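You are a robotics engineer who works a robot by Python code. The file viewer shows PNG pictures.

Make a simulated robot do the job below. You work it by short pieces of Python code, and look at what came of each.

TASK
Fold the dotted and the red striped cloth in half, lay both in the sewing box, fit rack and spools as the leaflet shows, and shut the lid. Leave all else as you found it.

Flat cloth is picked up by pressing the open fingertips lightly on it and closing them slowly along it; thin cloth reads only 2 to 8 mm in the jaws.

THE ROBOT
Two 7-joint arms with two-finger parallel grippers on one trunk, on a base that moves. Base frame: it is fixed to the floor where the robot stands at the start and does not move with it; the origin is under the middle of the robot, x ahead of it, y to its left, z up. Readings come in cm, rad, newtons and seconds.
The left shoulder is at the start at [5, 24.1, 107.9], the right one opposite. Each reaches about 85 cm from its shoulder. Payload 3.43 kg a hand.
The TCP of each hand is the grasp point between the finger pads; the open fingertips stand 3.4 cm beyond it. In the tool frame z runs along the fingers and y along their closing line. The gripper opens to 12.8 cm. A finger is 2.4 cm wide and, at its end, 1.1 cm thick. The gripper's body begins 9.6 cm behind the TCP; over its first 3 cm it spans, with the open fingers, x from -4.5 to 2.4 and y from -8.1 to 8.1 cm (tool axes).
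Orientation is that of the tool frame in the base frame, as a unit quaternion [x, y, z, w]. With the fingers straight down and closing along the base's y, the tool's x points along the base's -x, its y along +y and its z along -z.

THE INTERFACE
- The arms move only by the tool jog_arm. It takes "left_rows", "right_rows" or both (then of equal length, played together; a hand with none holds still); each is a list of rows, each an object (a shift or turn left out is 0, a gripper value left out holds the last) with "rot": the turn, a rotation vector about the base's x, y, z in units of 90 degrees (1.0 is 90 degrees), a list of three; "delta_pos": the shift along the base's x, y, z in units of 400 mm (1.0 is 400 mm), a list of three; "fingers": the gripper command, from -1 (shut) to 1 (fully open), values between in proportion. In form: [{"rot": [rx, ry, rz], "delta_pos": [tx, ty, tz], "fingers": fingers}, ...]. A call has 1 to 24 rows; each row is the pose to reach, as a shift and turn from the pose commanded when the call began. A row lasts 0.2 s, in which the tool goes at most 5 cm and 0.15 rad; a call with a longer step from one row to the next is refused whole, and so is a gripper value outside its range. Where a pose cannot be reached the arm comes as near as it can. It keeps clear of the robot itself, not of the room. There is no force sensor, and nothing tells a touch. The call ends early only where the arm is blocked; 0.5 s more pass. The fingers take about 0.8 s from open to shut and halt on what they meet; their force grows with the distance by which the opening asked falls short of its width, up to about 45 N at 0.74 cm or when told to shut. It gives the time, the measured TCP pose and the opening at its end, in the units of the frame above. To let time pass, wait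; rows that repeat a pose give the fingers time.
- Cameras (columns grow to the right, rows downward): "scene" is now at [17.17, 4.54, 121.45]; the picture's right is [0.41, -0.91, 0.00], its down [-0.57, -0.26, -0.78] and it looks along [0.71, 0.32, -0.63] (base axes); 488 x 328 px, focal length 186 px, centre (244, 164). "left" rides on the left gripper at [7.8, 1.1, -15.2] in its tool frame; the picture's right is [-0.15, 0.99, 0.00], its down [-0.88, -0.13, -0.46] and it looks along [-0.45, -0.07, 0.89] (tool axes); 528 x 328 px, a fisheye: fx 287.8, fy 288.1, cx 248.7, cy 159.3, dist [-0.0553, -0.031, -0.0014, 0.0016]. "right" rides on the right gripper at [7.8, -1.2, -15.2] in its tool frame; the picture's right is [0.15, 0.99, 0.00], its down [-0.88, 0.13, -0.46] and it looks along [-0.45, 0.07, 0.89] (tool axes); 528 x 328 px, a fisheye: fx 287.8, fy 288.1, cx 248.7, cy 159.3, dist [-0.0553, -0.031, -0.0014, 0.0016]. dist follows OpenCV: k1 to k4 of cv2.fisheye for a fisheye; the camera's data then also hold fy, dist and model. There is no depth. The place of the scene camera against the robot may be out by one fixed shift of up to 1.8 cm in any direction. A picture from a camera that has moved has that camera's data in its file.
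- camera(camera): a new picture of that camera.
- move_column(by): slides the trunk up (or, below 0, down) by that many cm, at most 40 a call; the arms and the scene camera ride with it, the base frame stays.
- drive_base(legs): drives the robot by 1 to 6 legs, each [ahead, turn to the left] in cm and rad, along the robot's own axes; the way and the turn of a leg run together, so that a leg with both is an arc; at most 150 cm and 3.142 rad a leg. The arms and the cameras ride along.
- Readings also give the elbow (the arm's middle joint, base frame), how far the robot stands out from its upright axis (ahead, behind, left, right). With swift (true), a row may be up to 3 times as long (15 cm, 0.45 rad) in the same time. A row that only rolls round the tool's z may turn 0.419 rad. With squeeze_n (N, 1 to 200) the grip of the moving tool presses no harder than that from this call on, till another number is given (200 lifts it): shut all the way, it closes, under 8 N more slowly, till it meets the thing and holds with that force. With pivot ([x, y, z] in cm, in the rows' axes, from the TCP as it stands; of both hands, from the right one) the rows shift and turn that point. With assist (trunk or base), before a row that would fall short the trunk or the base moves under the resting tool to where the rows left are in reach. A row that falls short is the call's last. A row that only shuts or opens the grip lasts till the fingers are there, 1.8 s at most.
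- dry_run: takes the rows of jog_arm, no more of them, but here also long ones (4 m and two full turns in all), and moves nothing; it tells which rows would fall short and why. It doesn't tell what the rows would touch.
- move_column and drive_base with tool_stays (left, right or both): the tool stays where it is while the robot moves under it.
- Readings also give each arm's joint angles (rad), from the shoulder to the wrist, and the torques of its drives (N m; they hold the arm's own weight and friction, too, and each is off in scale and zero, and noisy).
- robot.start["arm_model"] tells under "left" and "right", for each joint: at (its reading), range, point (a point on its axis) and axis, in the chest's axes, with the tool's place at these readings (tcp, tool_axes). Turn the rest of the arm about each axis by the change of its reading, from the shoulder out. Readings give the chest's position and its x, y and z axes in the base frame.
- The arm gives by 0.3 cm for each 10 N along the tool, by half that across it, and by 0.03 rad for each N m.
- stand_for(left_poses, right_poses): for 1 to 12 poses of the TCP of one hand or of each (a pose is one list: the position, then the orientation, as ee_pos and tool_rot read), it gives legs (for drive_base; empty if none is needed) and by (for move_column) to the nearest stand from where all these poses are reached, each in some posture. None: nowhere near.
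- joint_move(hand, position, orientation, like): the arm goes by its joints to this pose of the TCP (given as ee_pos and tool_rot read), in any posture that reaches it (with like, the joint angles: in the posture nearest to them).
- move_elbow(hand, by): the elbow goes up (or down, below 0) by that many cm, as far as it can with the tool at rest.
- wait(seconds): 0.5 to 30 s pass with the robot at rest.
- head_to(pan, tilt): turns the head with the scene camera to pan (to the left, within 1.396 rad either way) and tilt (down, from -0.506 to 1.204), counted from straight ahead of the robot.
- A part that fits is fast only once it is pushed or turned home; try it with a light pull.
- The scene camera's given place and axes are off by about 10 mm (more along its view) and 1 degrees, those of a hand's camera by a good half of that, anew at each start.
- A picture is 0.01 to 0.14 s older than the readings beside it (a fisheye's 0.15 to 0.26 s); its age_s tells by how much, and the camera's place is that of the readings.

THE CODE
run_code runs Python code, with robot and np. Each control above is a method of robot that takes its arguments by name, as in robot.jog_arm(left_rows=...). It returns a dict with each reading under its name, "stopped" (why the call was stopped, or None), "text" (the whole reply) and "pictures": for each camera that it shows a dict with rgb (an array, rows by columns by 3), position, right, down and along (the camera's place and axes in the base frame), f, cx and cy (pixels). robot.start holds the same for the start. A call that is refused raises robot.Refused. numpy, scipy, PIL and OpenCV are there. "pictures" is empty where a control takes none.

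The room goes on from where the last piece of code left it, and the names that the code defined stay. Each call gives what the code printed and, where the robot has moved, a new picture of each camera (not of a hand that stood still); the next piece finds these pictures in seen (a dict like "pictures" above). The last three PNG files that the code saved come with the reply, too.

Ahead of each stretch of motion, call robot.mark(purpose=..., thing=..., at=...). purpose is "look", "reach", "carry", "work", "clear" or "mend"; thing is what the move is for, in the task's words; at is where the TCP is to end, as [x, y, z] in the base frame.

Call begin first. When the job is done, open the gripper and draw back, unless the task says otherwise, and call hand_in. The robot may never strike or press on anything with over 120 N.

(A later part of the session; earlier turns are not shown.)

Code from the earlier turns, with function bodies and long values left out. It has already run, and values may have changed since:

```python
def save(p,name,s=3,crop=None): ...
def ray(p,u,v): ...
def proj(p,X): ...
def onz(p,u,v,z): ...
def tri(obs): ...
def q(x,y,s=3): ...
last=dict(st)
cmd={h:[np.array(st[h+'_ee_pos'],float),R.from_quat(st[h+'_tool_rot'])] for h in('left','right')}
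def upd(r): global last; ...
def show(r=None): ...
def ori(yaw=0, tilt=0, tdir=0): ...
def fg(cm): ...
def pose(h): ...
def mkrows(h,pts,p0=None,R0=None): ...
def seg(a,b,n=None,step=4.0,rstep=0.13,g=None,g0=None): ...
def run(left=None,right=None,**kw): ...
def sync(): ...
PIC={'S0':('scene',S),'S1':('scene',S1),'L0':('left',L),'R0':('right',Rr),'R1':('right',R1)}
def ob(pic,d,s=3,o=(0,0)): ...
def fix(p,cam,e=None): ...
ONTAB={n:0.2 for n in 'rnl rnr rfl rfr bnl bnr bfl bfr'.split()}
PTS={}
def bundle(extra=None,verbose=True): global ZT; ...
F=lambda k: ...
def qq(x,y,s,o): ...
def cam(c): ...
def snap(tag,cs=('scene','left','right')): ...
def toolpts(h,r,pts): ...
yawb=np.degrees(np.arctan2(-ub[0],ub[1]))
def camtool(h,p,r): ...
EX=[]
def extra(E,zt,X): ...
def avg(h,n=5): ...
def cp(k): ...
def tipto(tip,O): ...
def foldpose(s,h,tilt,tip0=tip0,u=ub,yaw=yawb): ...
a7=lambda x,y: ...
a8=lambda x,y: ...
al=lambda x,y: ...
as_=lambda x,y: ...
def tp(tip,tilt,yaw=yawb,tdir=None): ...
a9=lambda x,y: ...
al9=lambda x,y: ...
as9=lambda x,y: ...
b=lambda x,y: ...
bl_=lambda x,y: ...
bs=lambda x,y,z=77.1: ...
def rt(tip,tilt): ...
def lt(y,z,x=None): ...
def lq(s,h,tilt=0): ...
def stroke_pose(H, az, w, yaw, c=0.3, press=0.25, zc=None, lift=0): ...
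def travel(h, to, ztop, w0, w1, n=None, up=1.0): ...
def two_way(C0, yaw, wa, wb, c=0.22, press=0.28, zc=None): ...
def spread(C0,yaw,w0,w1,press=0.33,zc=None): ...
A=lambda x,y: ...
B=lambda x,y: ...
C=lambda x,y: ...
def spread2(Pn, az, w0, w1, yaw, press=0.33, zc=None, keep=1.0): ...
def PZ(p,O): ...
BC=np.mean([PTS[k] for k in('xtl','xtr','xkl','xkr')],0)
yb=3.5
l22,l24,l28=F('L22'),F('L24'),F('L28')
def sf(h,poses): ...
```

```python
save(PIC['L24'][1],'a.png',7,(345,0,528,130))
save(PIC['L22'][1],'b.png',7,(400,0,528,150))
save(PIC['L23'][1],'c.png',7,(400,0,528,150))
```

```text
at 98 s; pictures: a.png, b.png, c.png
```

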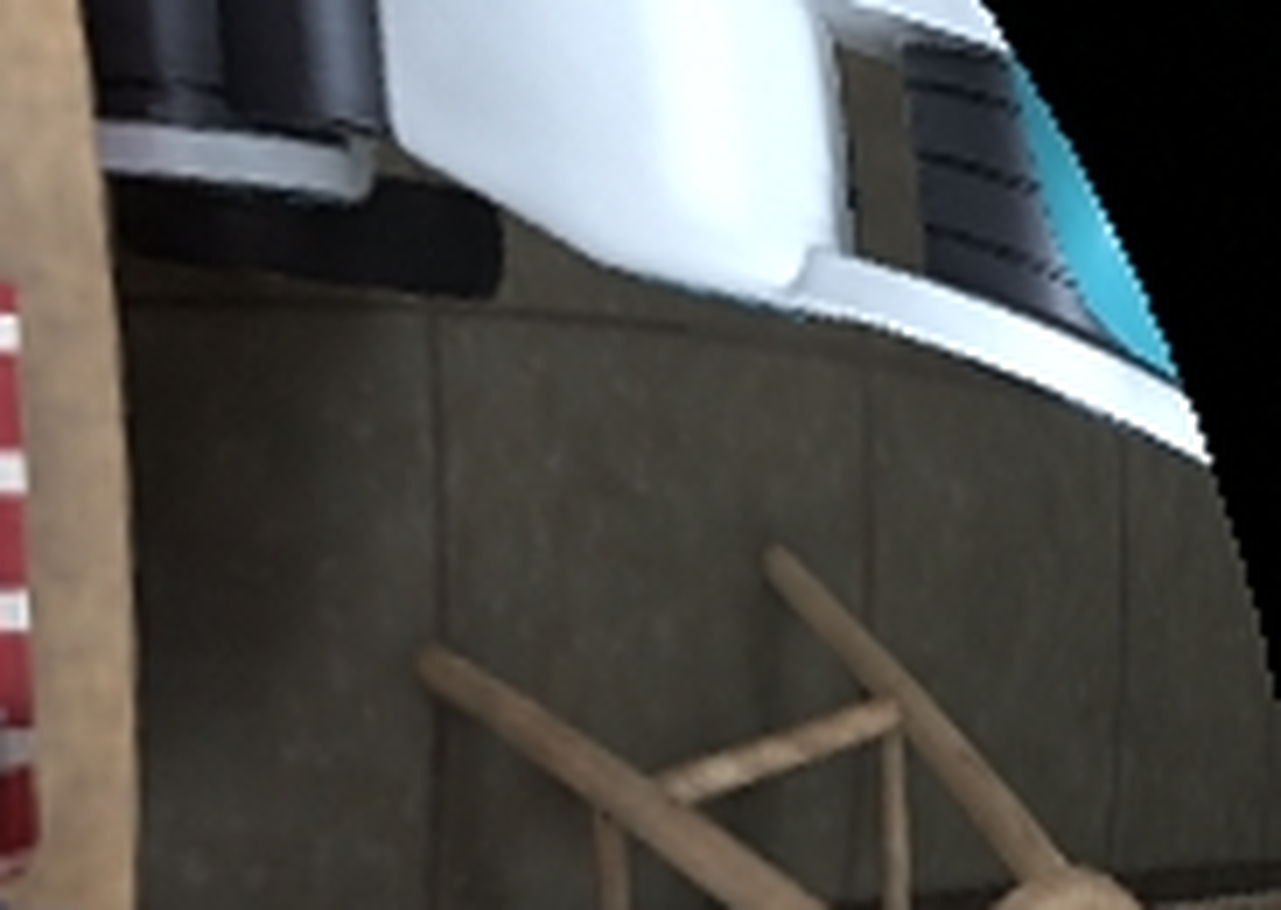

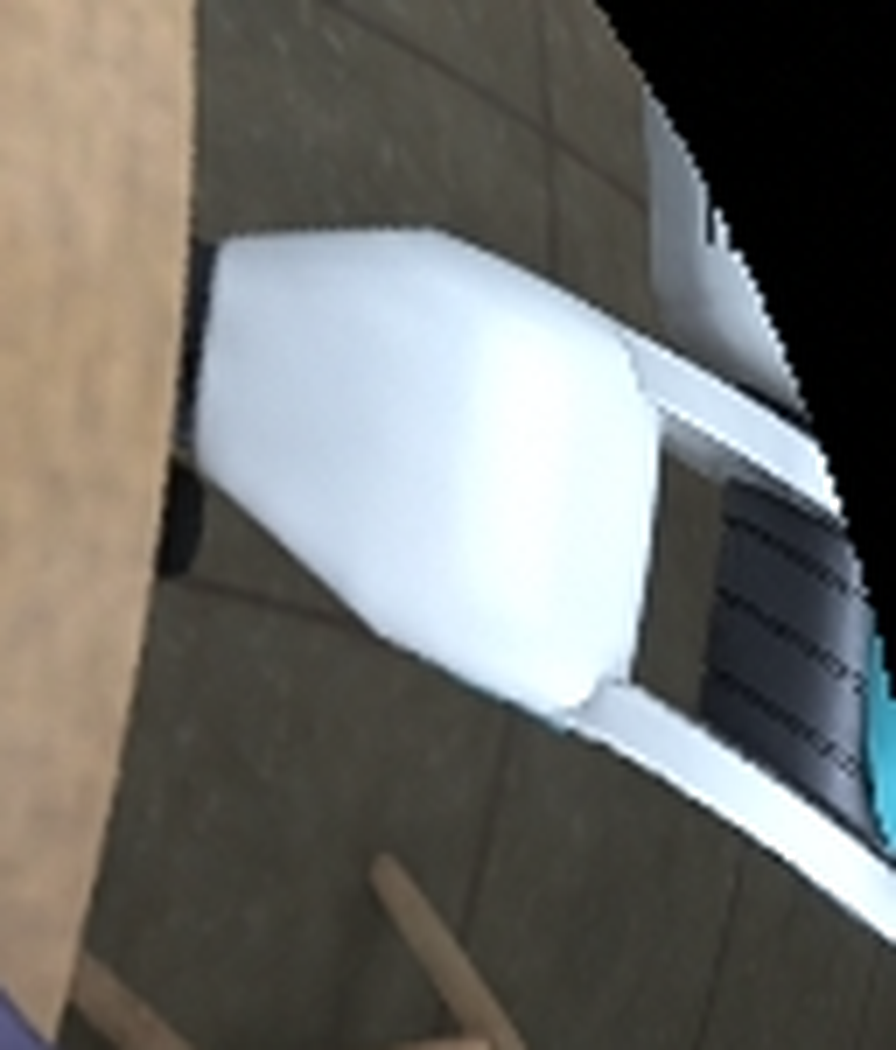

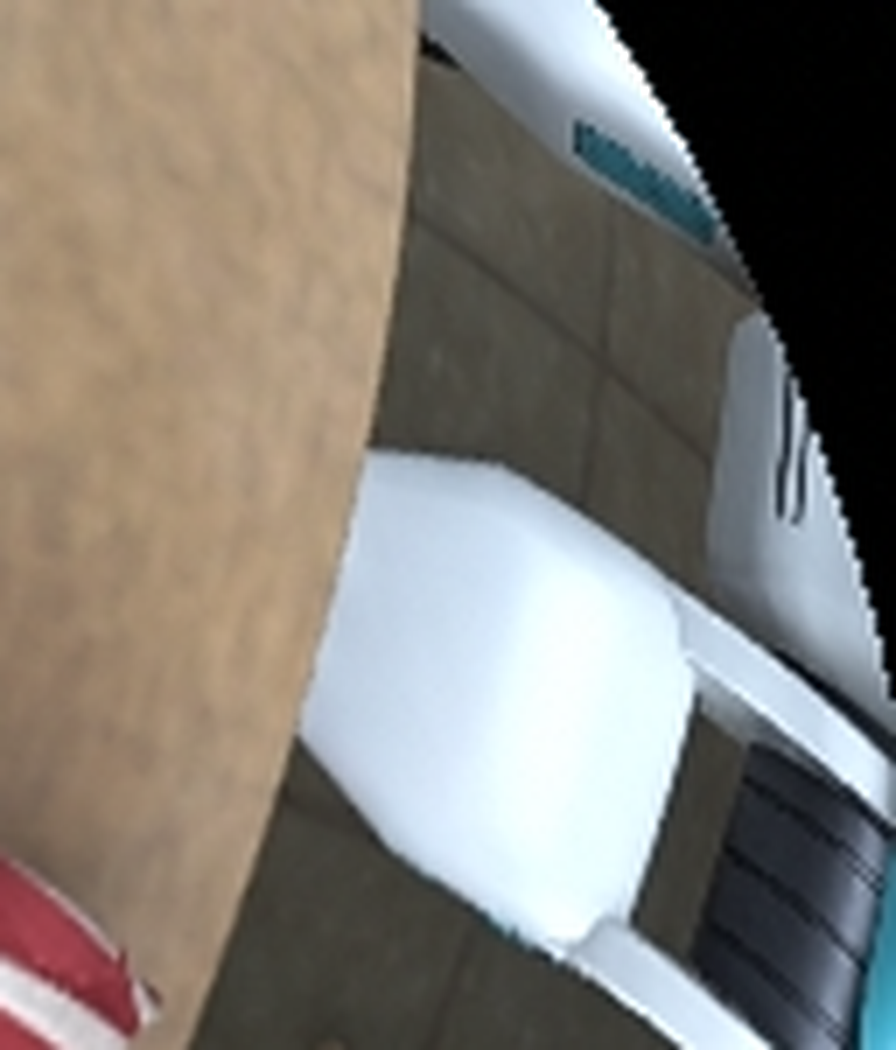

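```python
l22,l23,l24=F('L22'),F('L23'),F('L24')
A=lambda x,y:(l22,*qq(x,y,7,(400,0)));B=lambda x,y:(l23,*qq(x,y,7,(400,0)));C=lambda x,y:(l24,*qq(x,y,7,(345,0)))
for n,o in dict(rib_in=[A(725,485),B(752,745),C(905,50)],rib_out=[A(700,725),B(692,965),C(925,275)],notch=[A(612,678),B(607,915),C(815,247)],teal=[A(880,850),C(1165,370)],pelvis=[A(660,310),B(715,580)]).items():
    X,e=tri(o);print(n,X-[18,0,0],e)
print('plate end',[onz(*C(1210,465),z)-[18,0,0] for z in(66,70,74)])
```

```text
rib_in [-7.62  9.1  57.32] [array([0.6, 0.6]), array([-0.8,  0.3]), array([-0.2, -1. ])]
rib_out [-5.47 16.99 59.06] [array([0.2, 0.4]), array([-0.9,  1. ]), array([ 0.1, -1.5])]
notch [-0.24 17.24 58.44] [array([-0.3,  0.8]), array([-0.5,  0.8]), array([ 0.2, -1.7])]
teal [-25.72  16.88  57.88] [array([ 0.1, -0.4]), array([-0.1,  0.4])]
pelvis [ 6.87  7.36 64.6 ] [array([-0.1,  0.1]), array([ 0. , -0.1])]
plate end [array([-17.5 ,  19.57,  66.  ]), array([-11.09,  19.47,  70.  ]), array([-4.68, 19.36, 74.  ])]
at 98 s; pictures: none, as the robot has not moved
```

```python
robot.mark(purpose='reach',thing='dotted cloth',at=cmd['right'][0].tolist())
r=upd(robot.drive_base(legs=[[0,0.576]],tool_stays='both'));show();print(r['stands out'])
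robot.mark(purpose='look',thing='sewing box',at=cmd['right'][0].tolist())
r=upd(robot.head_to(pan=-0.5,tilt=0.85))
snap('29');save(PIC['S29'][1],'s.png',3);save(PIC['R29'][1],'r.png',6,(270,10,440,200))
print(cmd['left'][0],cmd['right'][0])
```

```text
t 103.6 stopped None base [18.09, -0.43, 0.572] chest [17.87, -0.06, 107.45]
left [60.84, 29.54, 87.62] z [-0. -0. -1.] y [-0.99 -0.16  0.  ] open 12.8 q [1.841, 0.122, -1.878, 1.206, -1.215, 1.422, -0.962] elb [33.17, 40.84, 115.12] tq [14.31, 2.15, 5.19, -1.1, -0.05, -0.09, 0.06]
right [63.94, -16.52, 87.99] z [-0.02  0.27 -0.96] y [-0.07  0.96  0.27] open 2.99 q [1.676, 1.84, -1.538, 2.25, -1.342, 1.475, -2.224] elb [46.33, -46.69, 106.9] tq [2.25, -0.09, 5.69, 0.04, 0.3, -0.14, 0.07]
[60.2, 28.0, 33.0, 60.4]
[61.05 29.57 87.64] [ 64.06 -16.38  87.78]
at 105 s; pictures: scene, s.png, r.png
```

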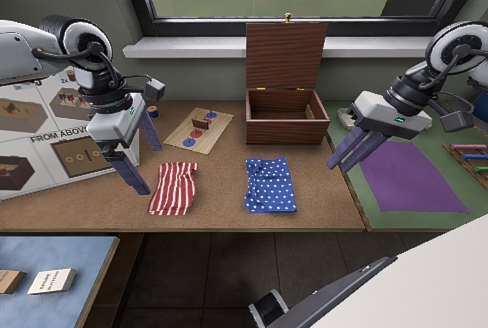

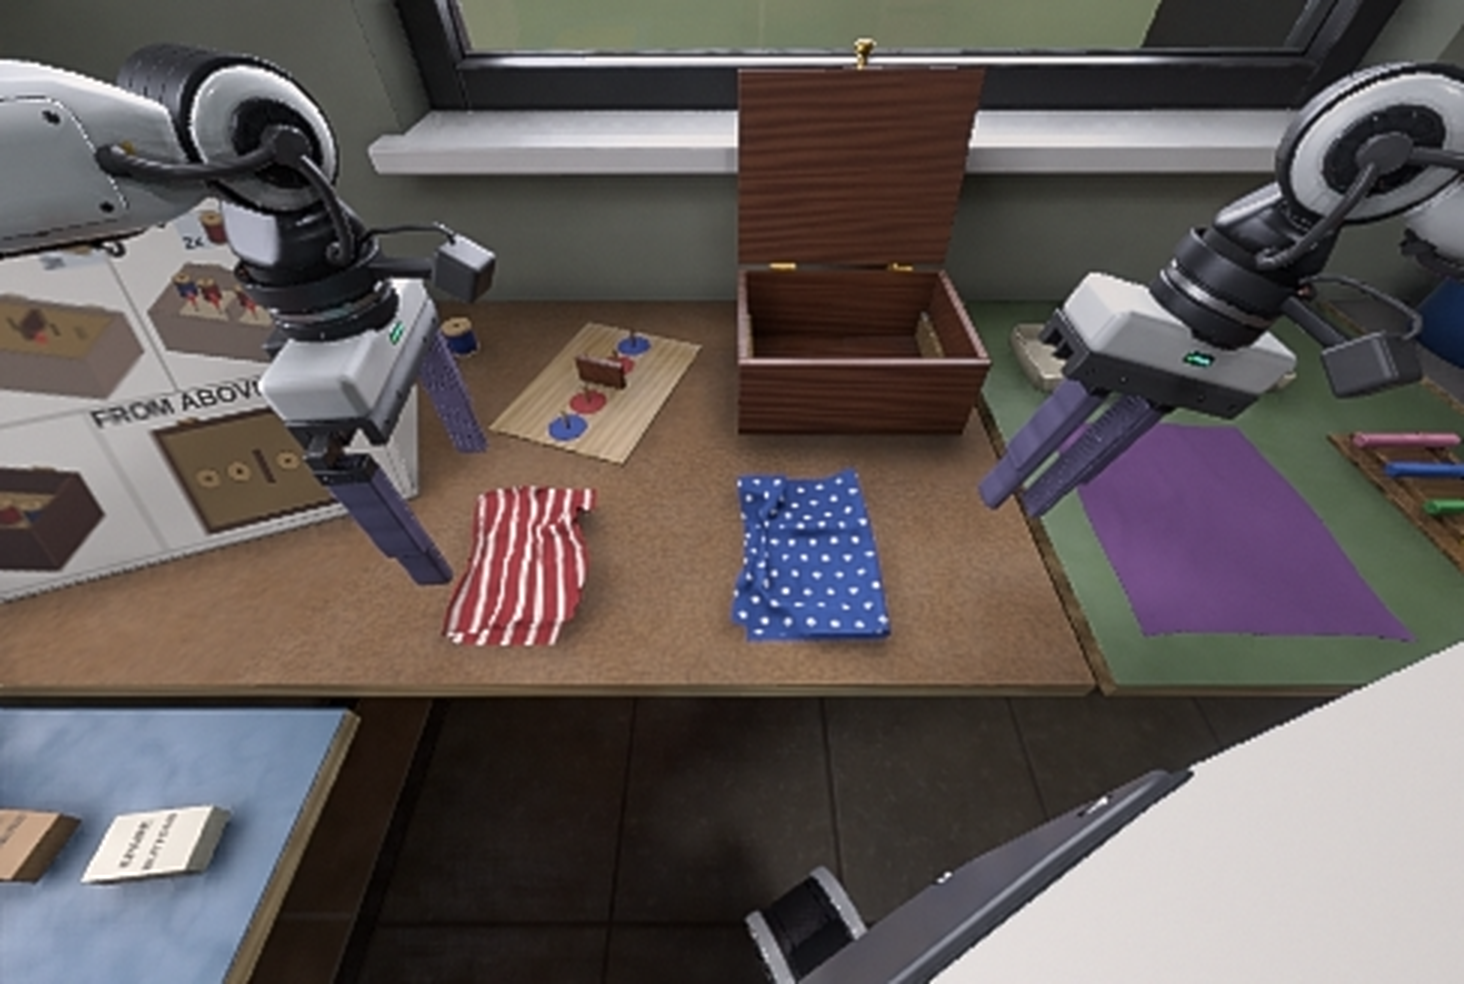

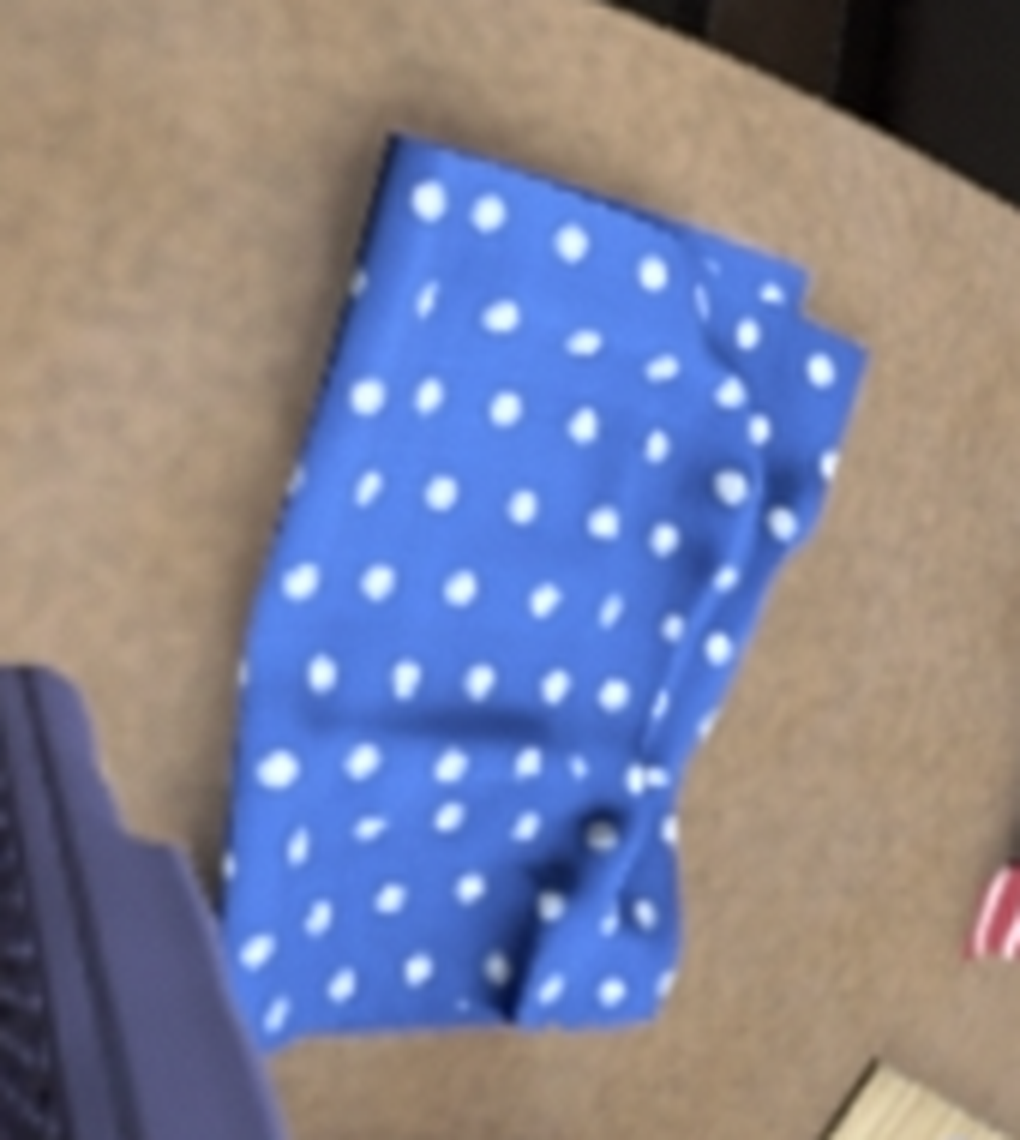

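```python
r_=F('R29');C=lambda x,y,z=77.1:onz(r_,*qq(x,y,6,(270,10)),z)
cs=[C(392,133),C(808,270,76.7),C(655,1020),C(262,1050),C(245,670),C(745,665)];print(np.array(cs))
sync()
gb=np.array([63.6,-0.1,80.15]);Ob=ori(yawb)
rp=seg(cmd['right'],(gb+[0,-1.5,4.5],ori(yawb,2,93)),n=4,g=3.2)+[(gb+[0,-.3,2.4],Ob,3.2),(gb+[0,0,1],Ob,3.2),(gb+[0,0,.3],Ob,3.2),(gb,Ob,3.2),(gb,Ob,3.2)]
d=robot.dry_run(right_rows=mkrows('right',rp+[(gb+[0,0,16],Ob,0),(np.array([89.3,-4.4,96]),ori(yb-90),0),(np.array([89.3,-4.4,81]),ori(yb-90),0)]));print(d['text'])
robot.mark(purpose='reach',thing='dotted cloth',at=gb.tolist())
run(right=rp);show()
```

```text
[[55.22 -5.75 77.1 ]
 [54.47  5.52 76.7 ]
 [72.2   8.65 77.1 ]
 [73.12 -2.55 77.1 ]
 [65.18 -5.74 77.1 ]
 [63.23  6.87 77.1 ]]
every row is in reach
t 107.1 stopped None base [18.09, -0.43, 0.572] chest [17.79, 0.03, 107.63]
left [60.76, 29.55, 87.64] z [ 0. -0. -1.] y [-0.99 -0.16  0.  ] open 12.8 q [1.838, 0.124, -1.88, 1.208, -1.216, 1.417, -0.962] elb [33.06, 41.05, 115.34] tq [14.14, 1.41, 5.16, -1.18, -0.05, -0.07, 0.12]
right [63.61, -0.23, 80.47] z [ 0.  0. -1.] y [-0.06  1.   -0.  ] open 3.2 q [1.517, 1.049, -1.628, 2.108, -1.649, 1.494, -1.571] elb [63.56, -30.35, 106.32] tq [7.08, -0.12, 3.23, 1.08, -0.3, -0.66, 0.15]
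at 107 s; pictures: scene, right
```

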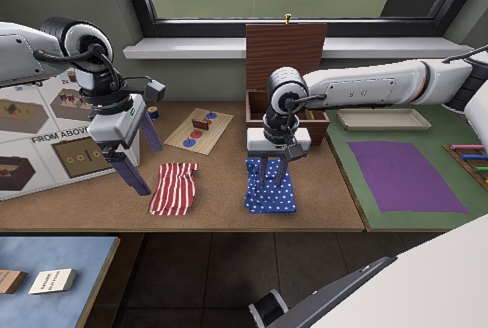

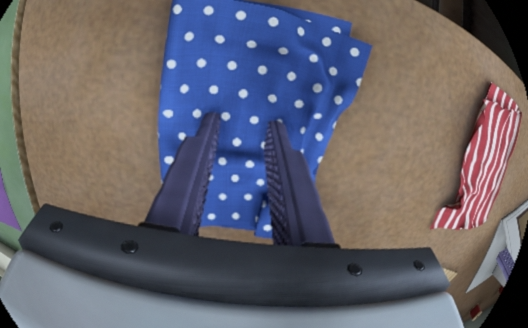

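```python
snap('30a',('right','scene'))
robot.mark(purpose='reach',thing='dotted cloth',at=gb.tolist())
run(right=[(gb,Ob,w) for w in (2.75,2.3,1.85,1.4,0.95,0.5,0)]);show()
snap('30');
a=np.hstack([PIC['R30a'][1]['rgb'][:245,140:390],PIC['R30'][1]['rgb'][:245,140:390]]);save(a,'r.png',3.2)
a=np.hstack([PIC['S30a'][1]['rgb'][140:222,232:310],PIC['S30'][1]['rgb'][140:222,232:310]]);save(a,'s.png',10)
```

```text
t 110.7 stopped None base [18.09, -0.43, 0.572] chest [17.8, 0.05, 107.62]
left [60.77, 29.56, 87.66] z [ 0. -0. -1.] y [-0.99 -0.16  0.  ] open 12.8 q [1.838, 0.124, -1.88, 1.208, -1.216, 1.417, -0.962] elb [33.06, 41.05, 115.34] tq [14.47, 1.74, 5.41, -1.38, -0.04, -0.08, 0.12]
right [63.69, 0.2, 80.49] z [ 0.  0. -1.] y [-0.06  1.    0.  ] open 0.16 q [1.515, 1.049, -1.627, 2.107, -1.651, 1.492, -1.569] elb [63.39, -30.14, 106.64] tq [6.58, 1.18, 3.17, 0.88, -0.19, -0.14, 0.08]
at 111 s; pictures: scene, right, r.png, s.png
```

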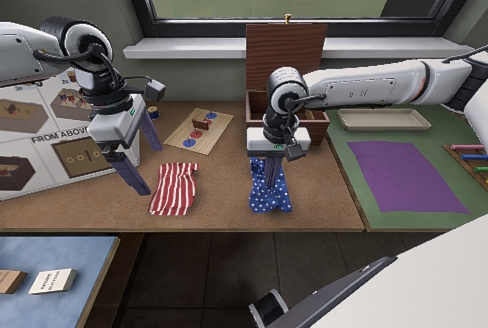

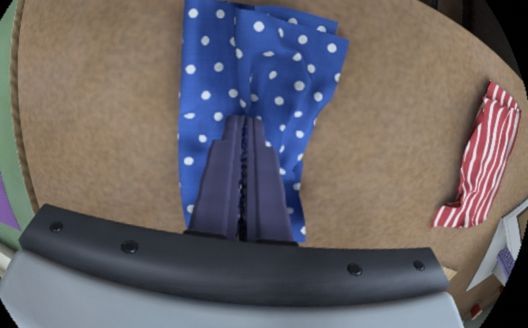

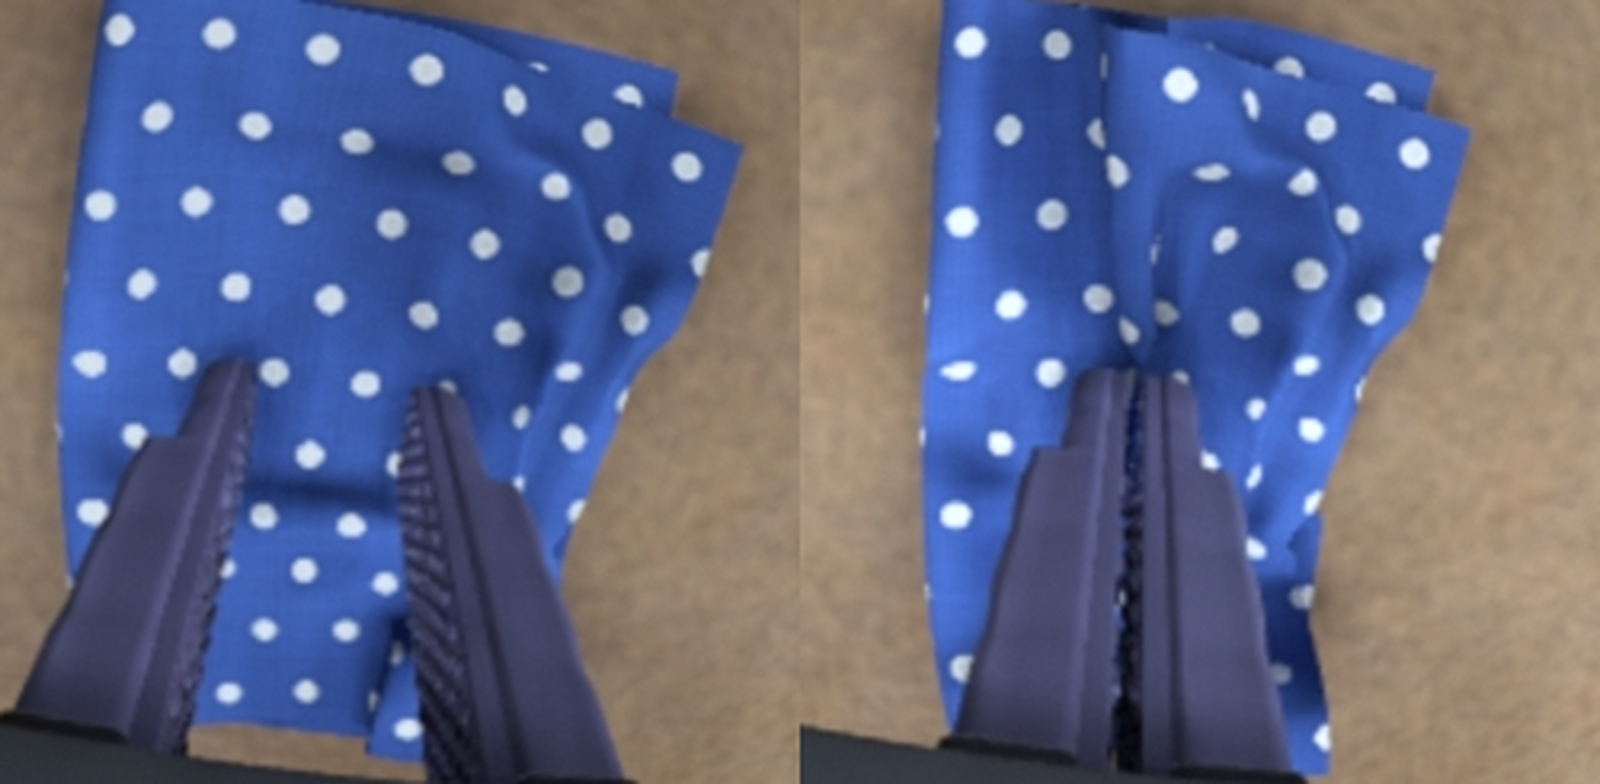

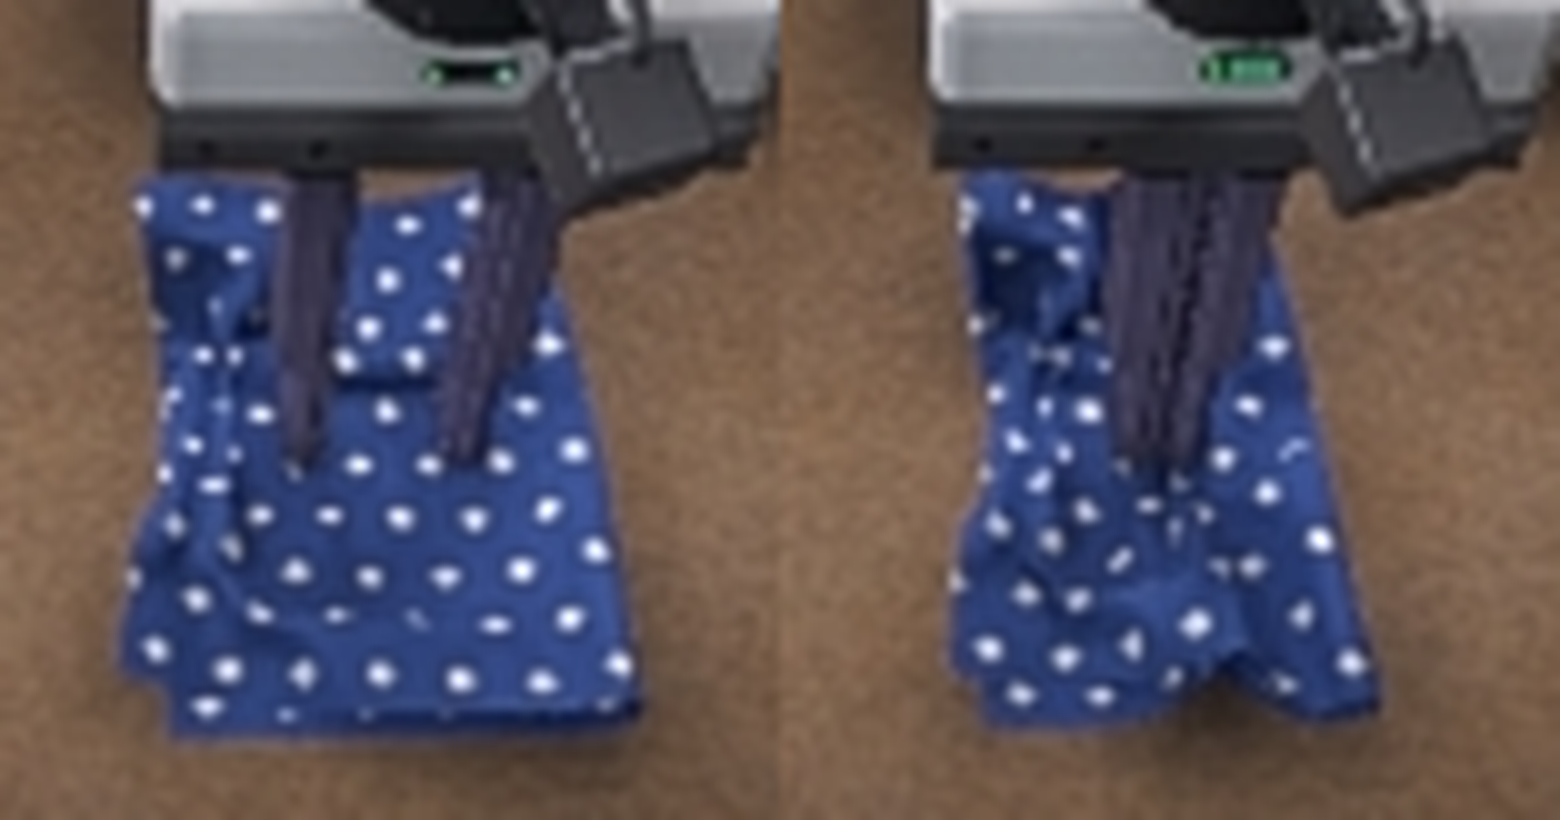

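```python
rp=[(gb+[0,0,h],Ob,0) for h in (0.7,1.8,3.2,5,7)]+[(gb+[dx,dy,h],ori(yawb-a),0) for dx,dy,h,a in [(0.3,0,9,4),(0.8,-.1,11,10),(1.6,-.3,12.8,17),(2.6,-.5,14.2,24)]]
robot.mark(purpose='carry',thing='dotted cloth',at=[89.3,-4.4,81.2])
run(right=rp);show()
snap('31');save(PIC['R31'][1],'r.png',3);save(PIC['S31'][1],'s.png',10,(225,100,325,200));save(PIC['L31'][1],'l.png',3)
```

```text
t 113.6 stopped None base [18.09, -0.43, 0.572] chest [17.78, -0.07, 107.27]
left [60.82, 29.57, 87.62] z [-0. -0. -1.] y [-0.99 -0.16  0.  ] open 12.8 q [1.845, 0.122, -1.885, 1.208, -1.208, 1.417, -0.963] elb [33.09, 40.8, 115.42] tq [14.42, 2.07, 5.55, -1.39, -0.03, -0.15, 0.05]
right [66.34, -0.62, 94.2] z [ 0. -0. -1.] y [0.34 0.94 0.  ] open 0.16 q [1.791, 1.031, -1.491, 1.972, -1.36, 1.773, -1.251] elb [63.27, -29.87, 111.62] tq [10.51, -0.91, 6.03, -0.51, 0.01, -0.06, 0.12]
at 115 s; pictures: scene, right, r.png, s.png, l.png
```

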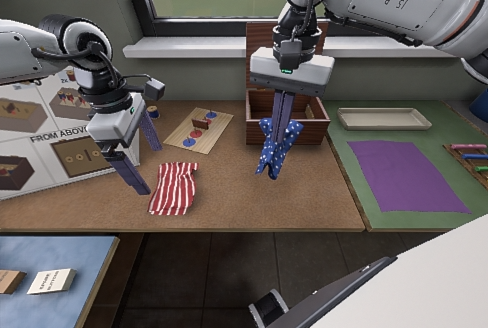

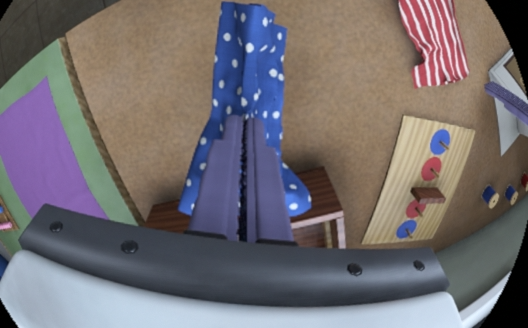

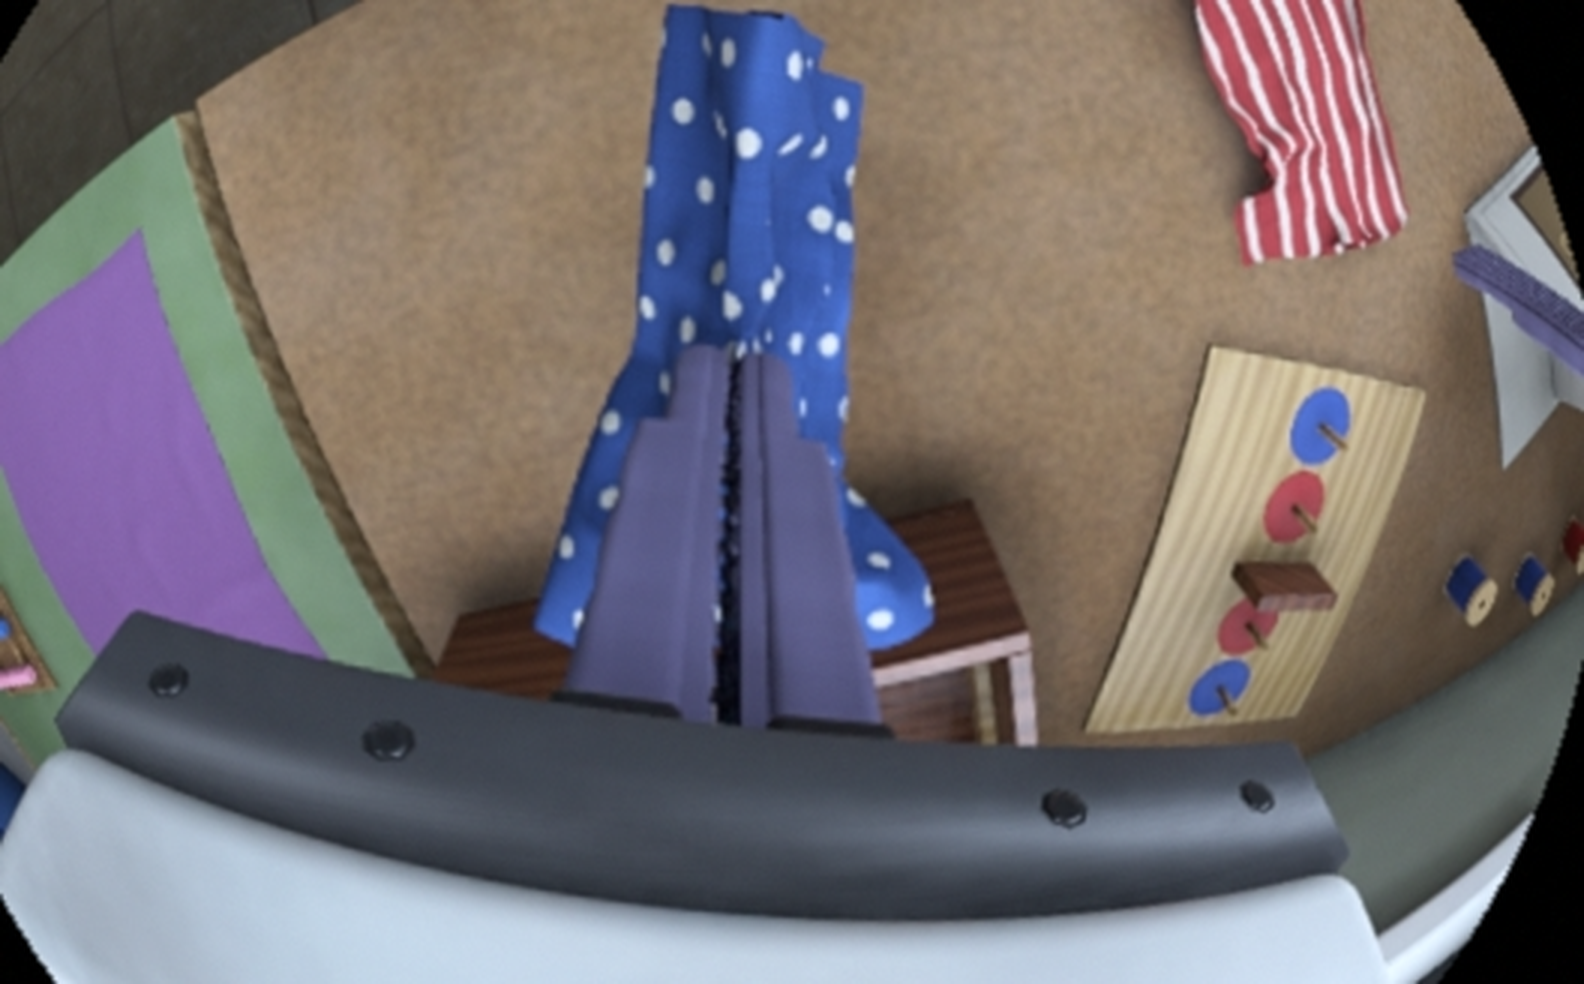

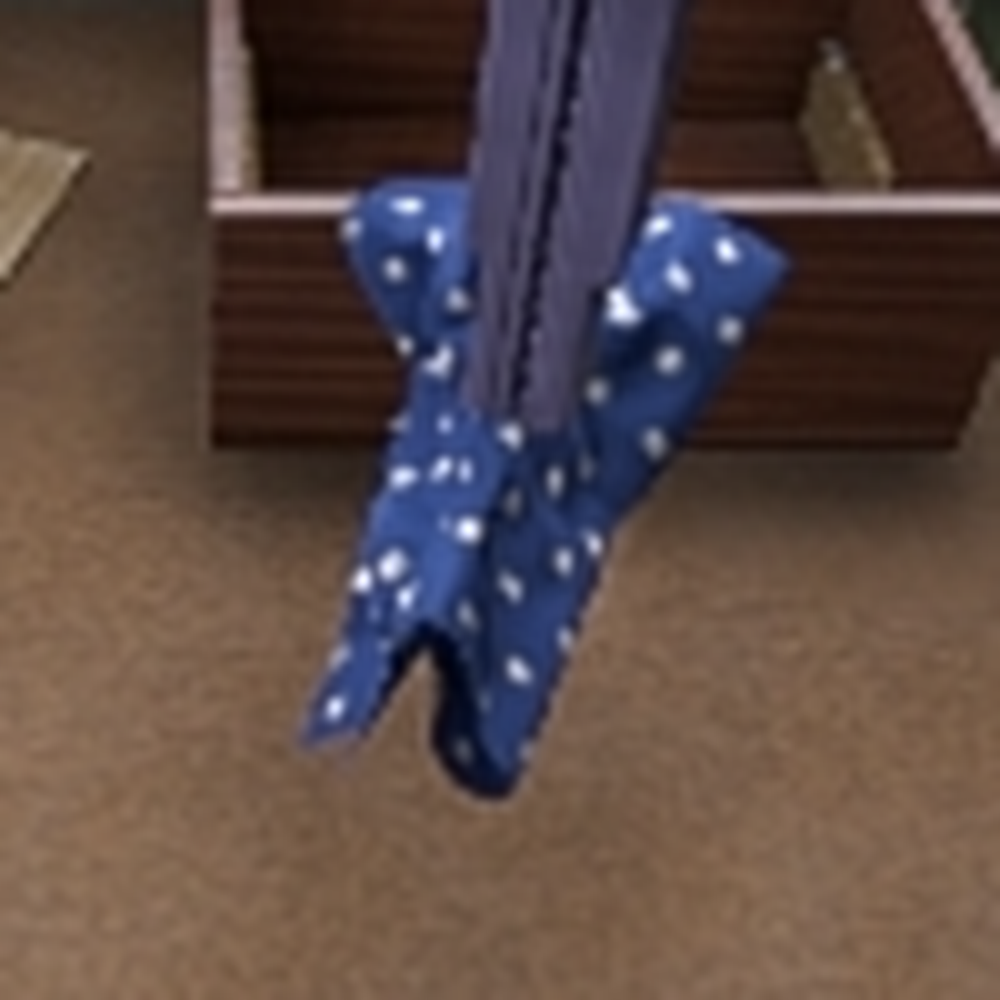

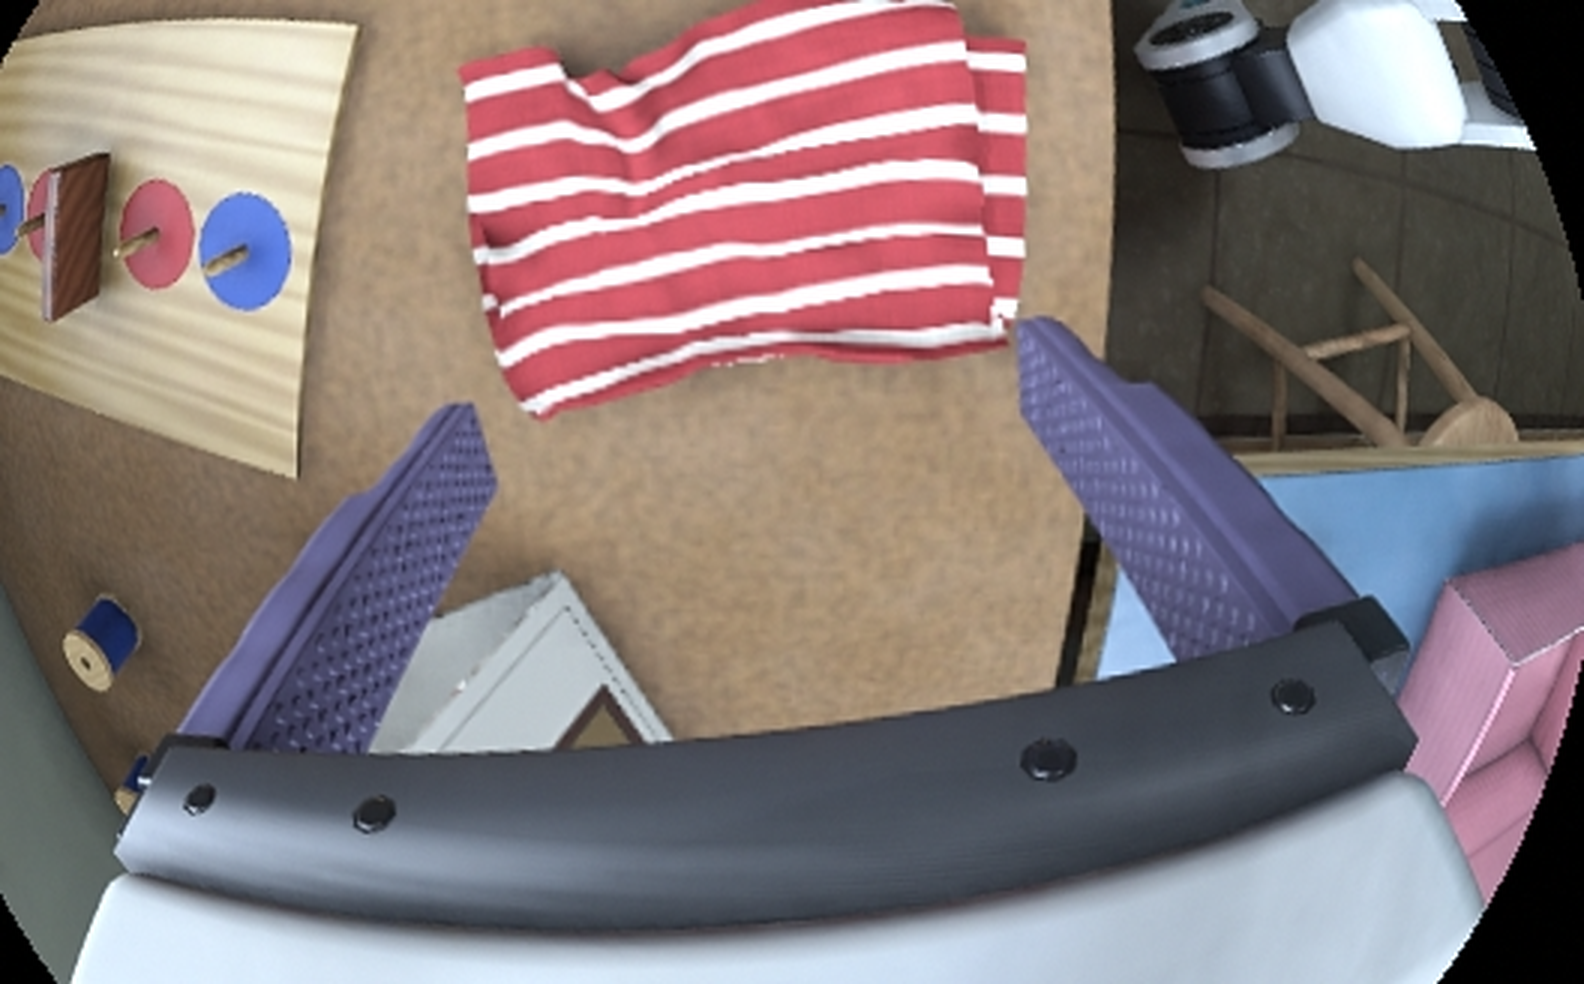

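```python
ex=np.array([np.cos(np.radians(yb)),np.sin(np.radians(yb)),0]);ey=np.array([-ex[1],ex[0],0])
def bx(u,v,z): return np.array([BC[0],BC[1],0])+ex*u+ey*v+[0,0,z]
def bp(u,v,z,tilt,yaw):
    O=ori(yaw,tilt,yb);return tipto(bx(u,v,z),O),O
y0=yawb-24;y1=yb-90
p0=cmd['right'][0]
rp=[]
for t in np.linspace(0,1,10)[1:]:
    O=ori(y0+(y1-y0)*t,22*t**1.5,yb);tip=(p0-[0,0,3.4])*(1-t)+bx(-4.3,0,93)*t;tip[2]=91+2.2*np.sin(min(1,t*1.8)*np.pi/2)
    rp.append((tipto(tip,O),O,0))
rp+=[(*bp(-4.3,0,z,22,y1),0) for z in (91,88.5,86,84.2)]
d=robot.dry_run(right_rows=mkrows('right',rp+[(*bp(0,0,78,0,y1),0)]));print(d['text'])
run(right=rp);show()
snap('32',('scene','right'));save(PIC['R32'][1],'r.png',3);save(PIC['S32'][1],'s.png',10,(235,60,345,155))
```

```text
every row is in reach
t 120.5 stopped None base [18.09, -0.43, 0.572] chest [17.83, 0.04, 107.47]
left [60.82, 29.57, 87.62] z [ 0. -0. -1.] y [-0.99 -0.16  0.  ] open 12.8 q [1.845, 0.122, -1.885, 1.208, -1.21, 1.415, -0.963] elb [33.09, 40.8, 115.42] tq [14.49, 1.08, 5.28, -1.45, 0.0, 0.0, 0.14]
right [83.82, -4.67, 87.22] z [ 0.37  0.02 -0.93] y [0.93 0.06 0.37] open 0.16 q [1.662, 1.133, -1.632, 1.765, -1.881, 1.433, -0.405] elb [62.39, -32.3, 108.66] tq [12.37, 0.16, 6.89, 0.43, -0.24, -0.11, 0.1]
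at 121 s; pictures: scene, right, r.png, s.png
```

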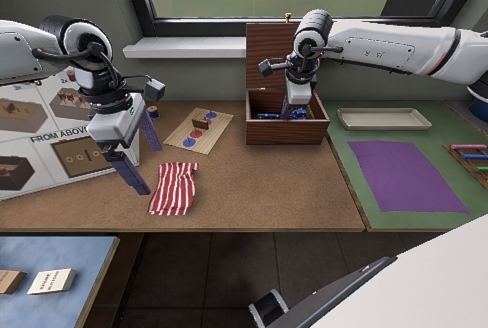

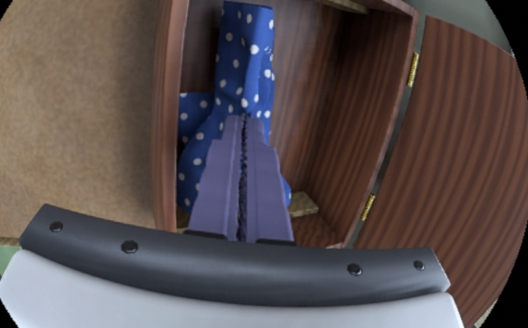

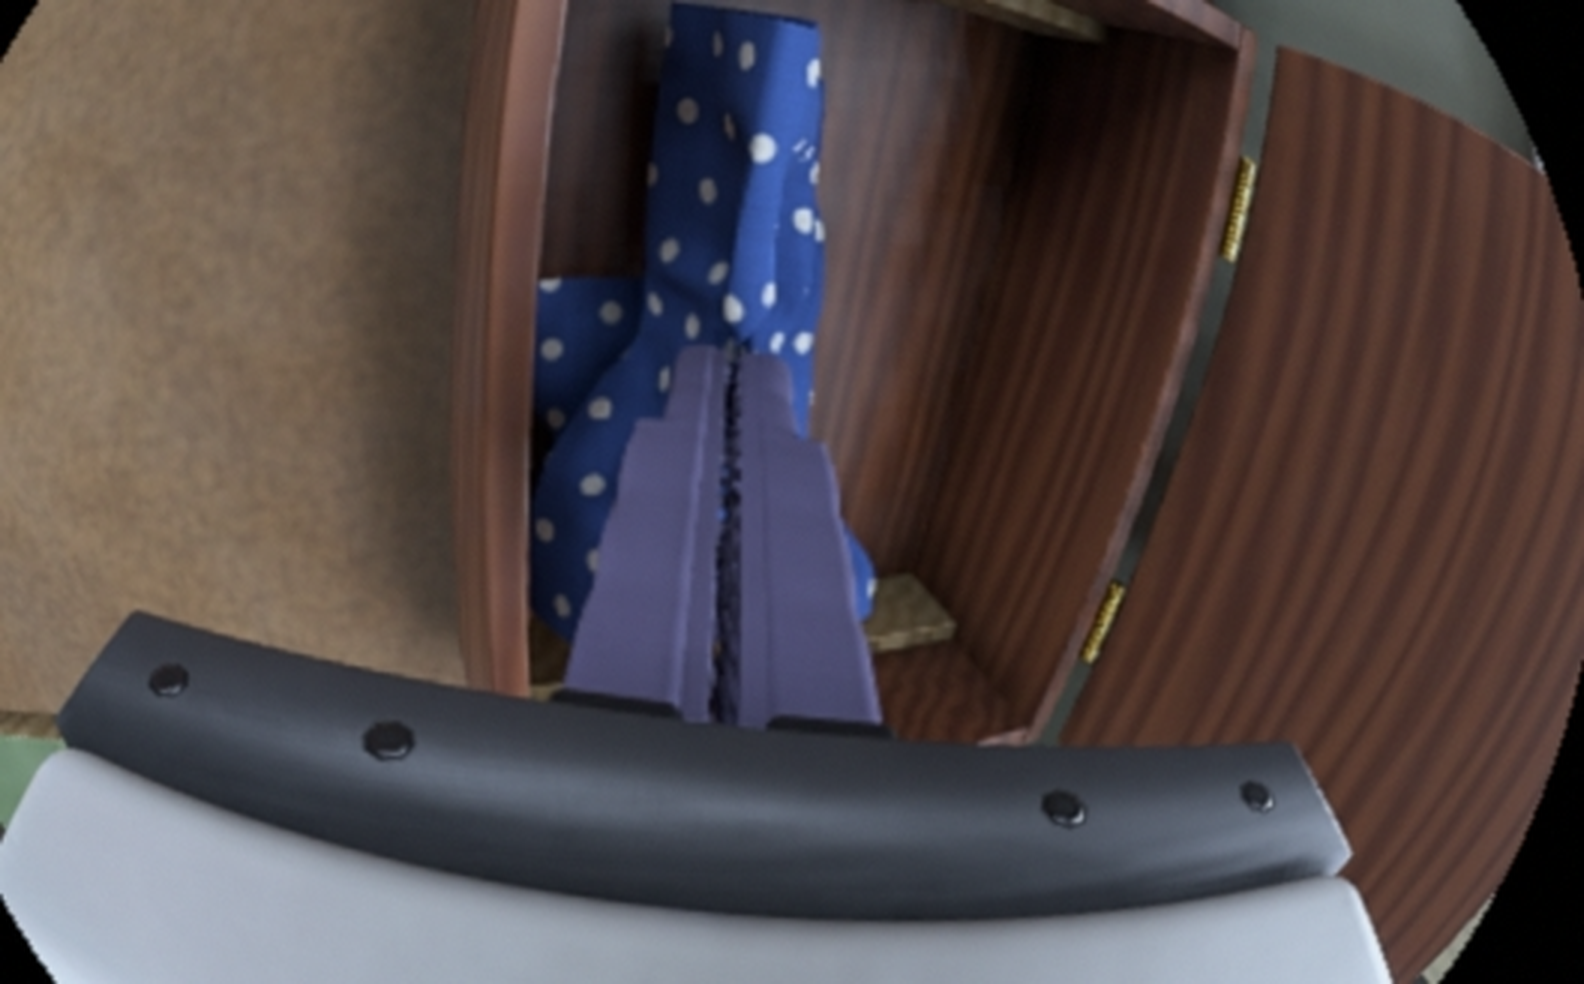

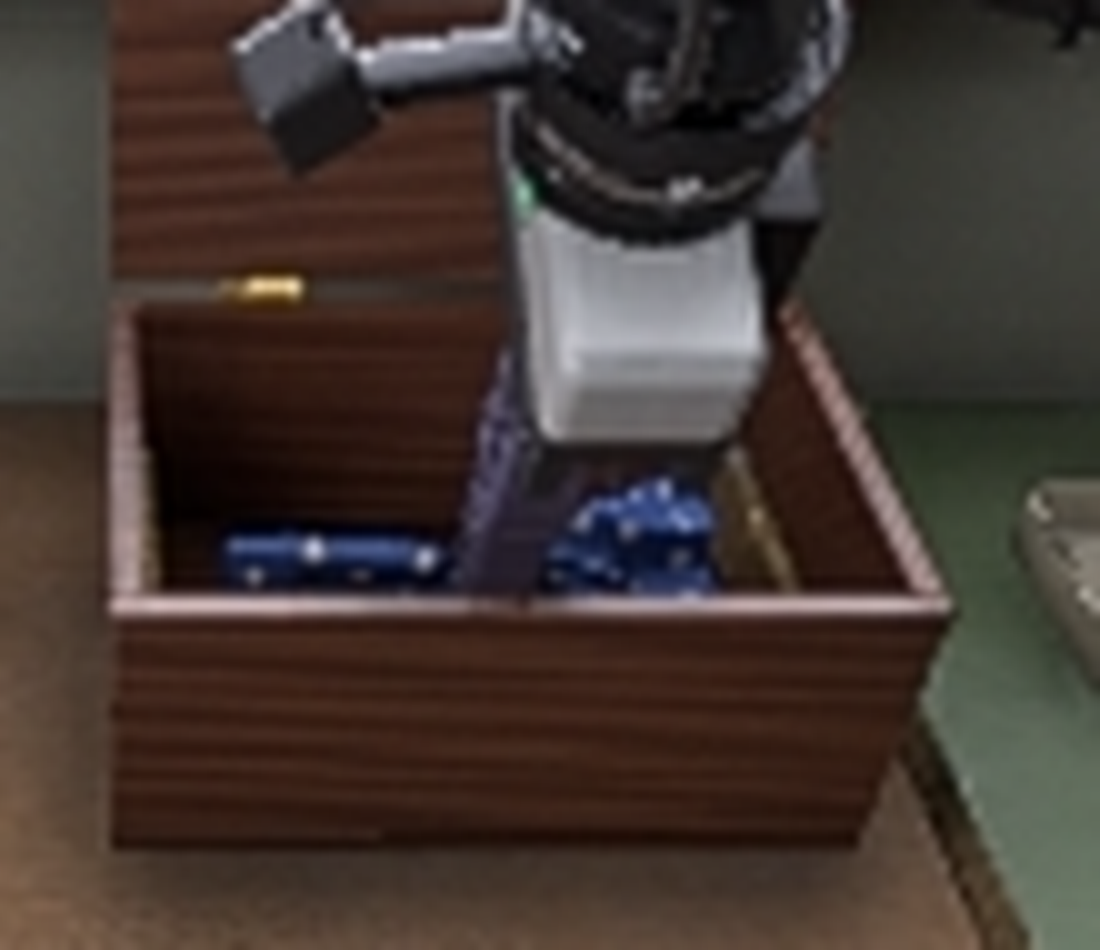

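```python
import inspect
snap('33')
show()
save(F('R33'),'r.png',3)
save(F('S33'),'s.png',3)
save(F('L33'),'l.png',3)
print(cmd['right'][0], F('R33')['position'])
```

```text
t 120.5 stopped None base [18.09, -0.43, 0.572] chest [17.83, 0.04, 107.47]
left [60.82, 29.57, 87.62] z [ 0. -0. -1.] y [-0.99 -0.16  0.  ] open 12.8 q [1.845, 0.122, -1.885, 1.208, -1.21, 1.415, -0.963] elb [33.09, 40.8, 115.42] tq [14.49, 1.08, 5.28, -1.45, 0.0, 0.0, 0.14]
right [83.82, -4.67, 87.22] z [ 0.37  0.02 -0.93] y [0.93 0.06 0.37] open 0.16 q [1.662, 1.133, -1.632, 1.765, -1.881, 1.433, -0.405] elb [62.39, -32.3, 108.66] tq [12.37, 0.16, 6.89, 0.43, -0.24, -0.11, 0.1]
[83.75 -4.7  87.35] [ 77.32   2.32 100.75]
at 125 s; pictures: r.png, s.png, l.png
```

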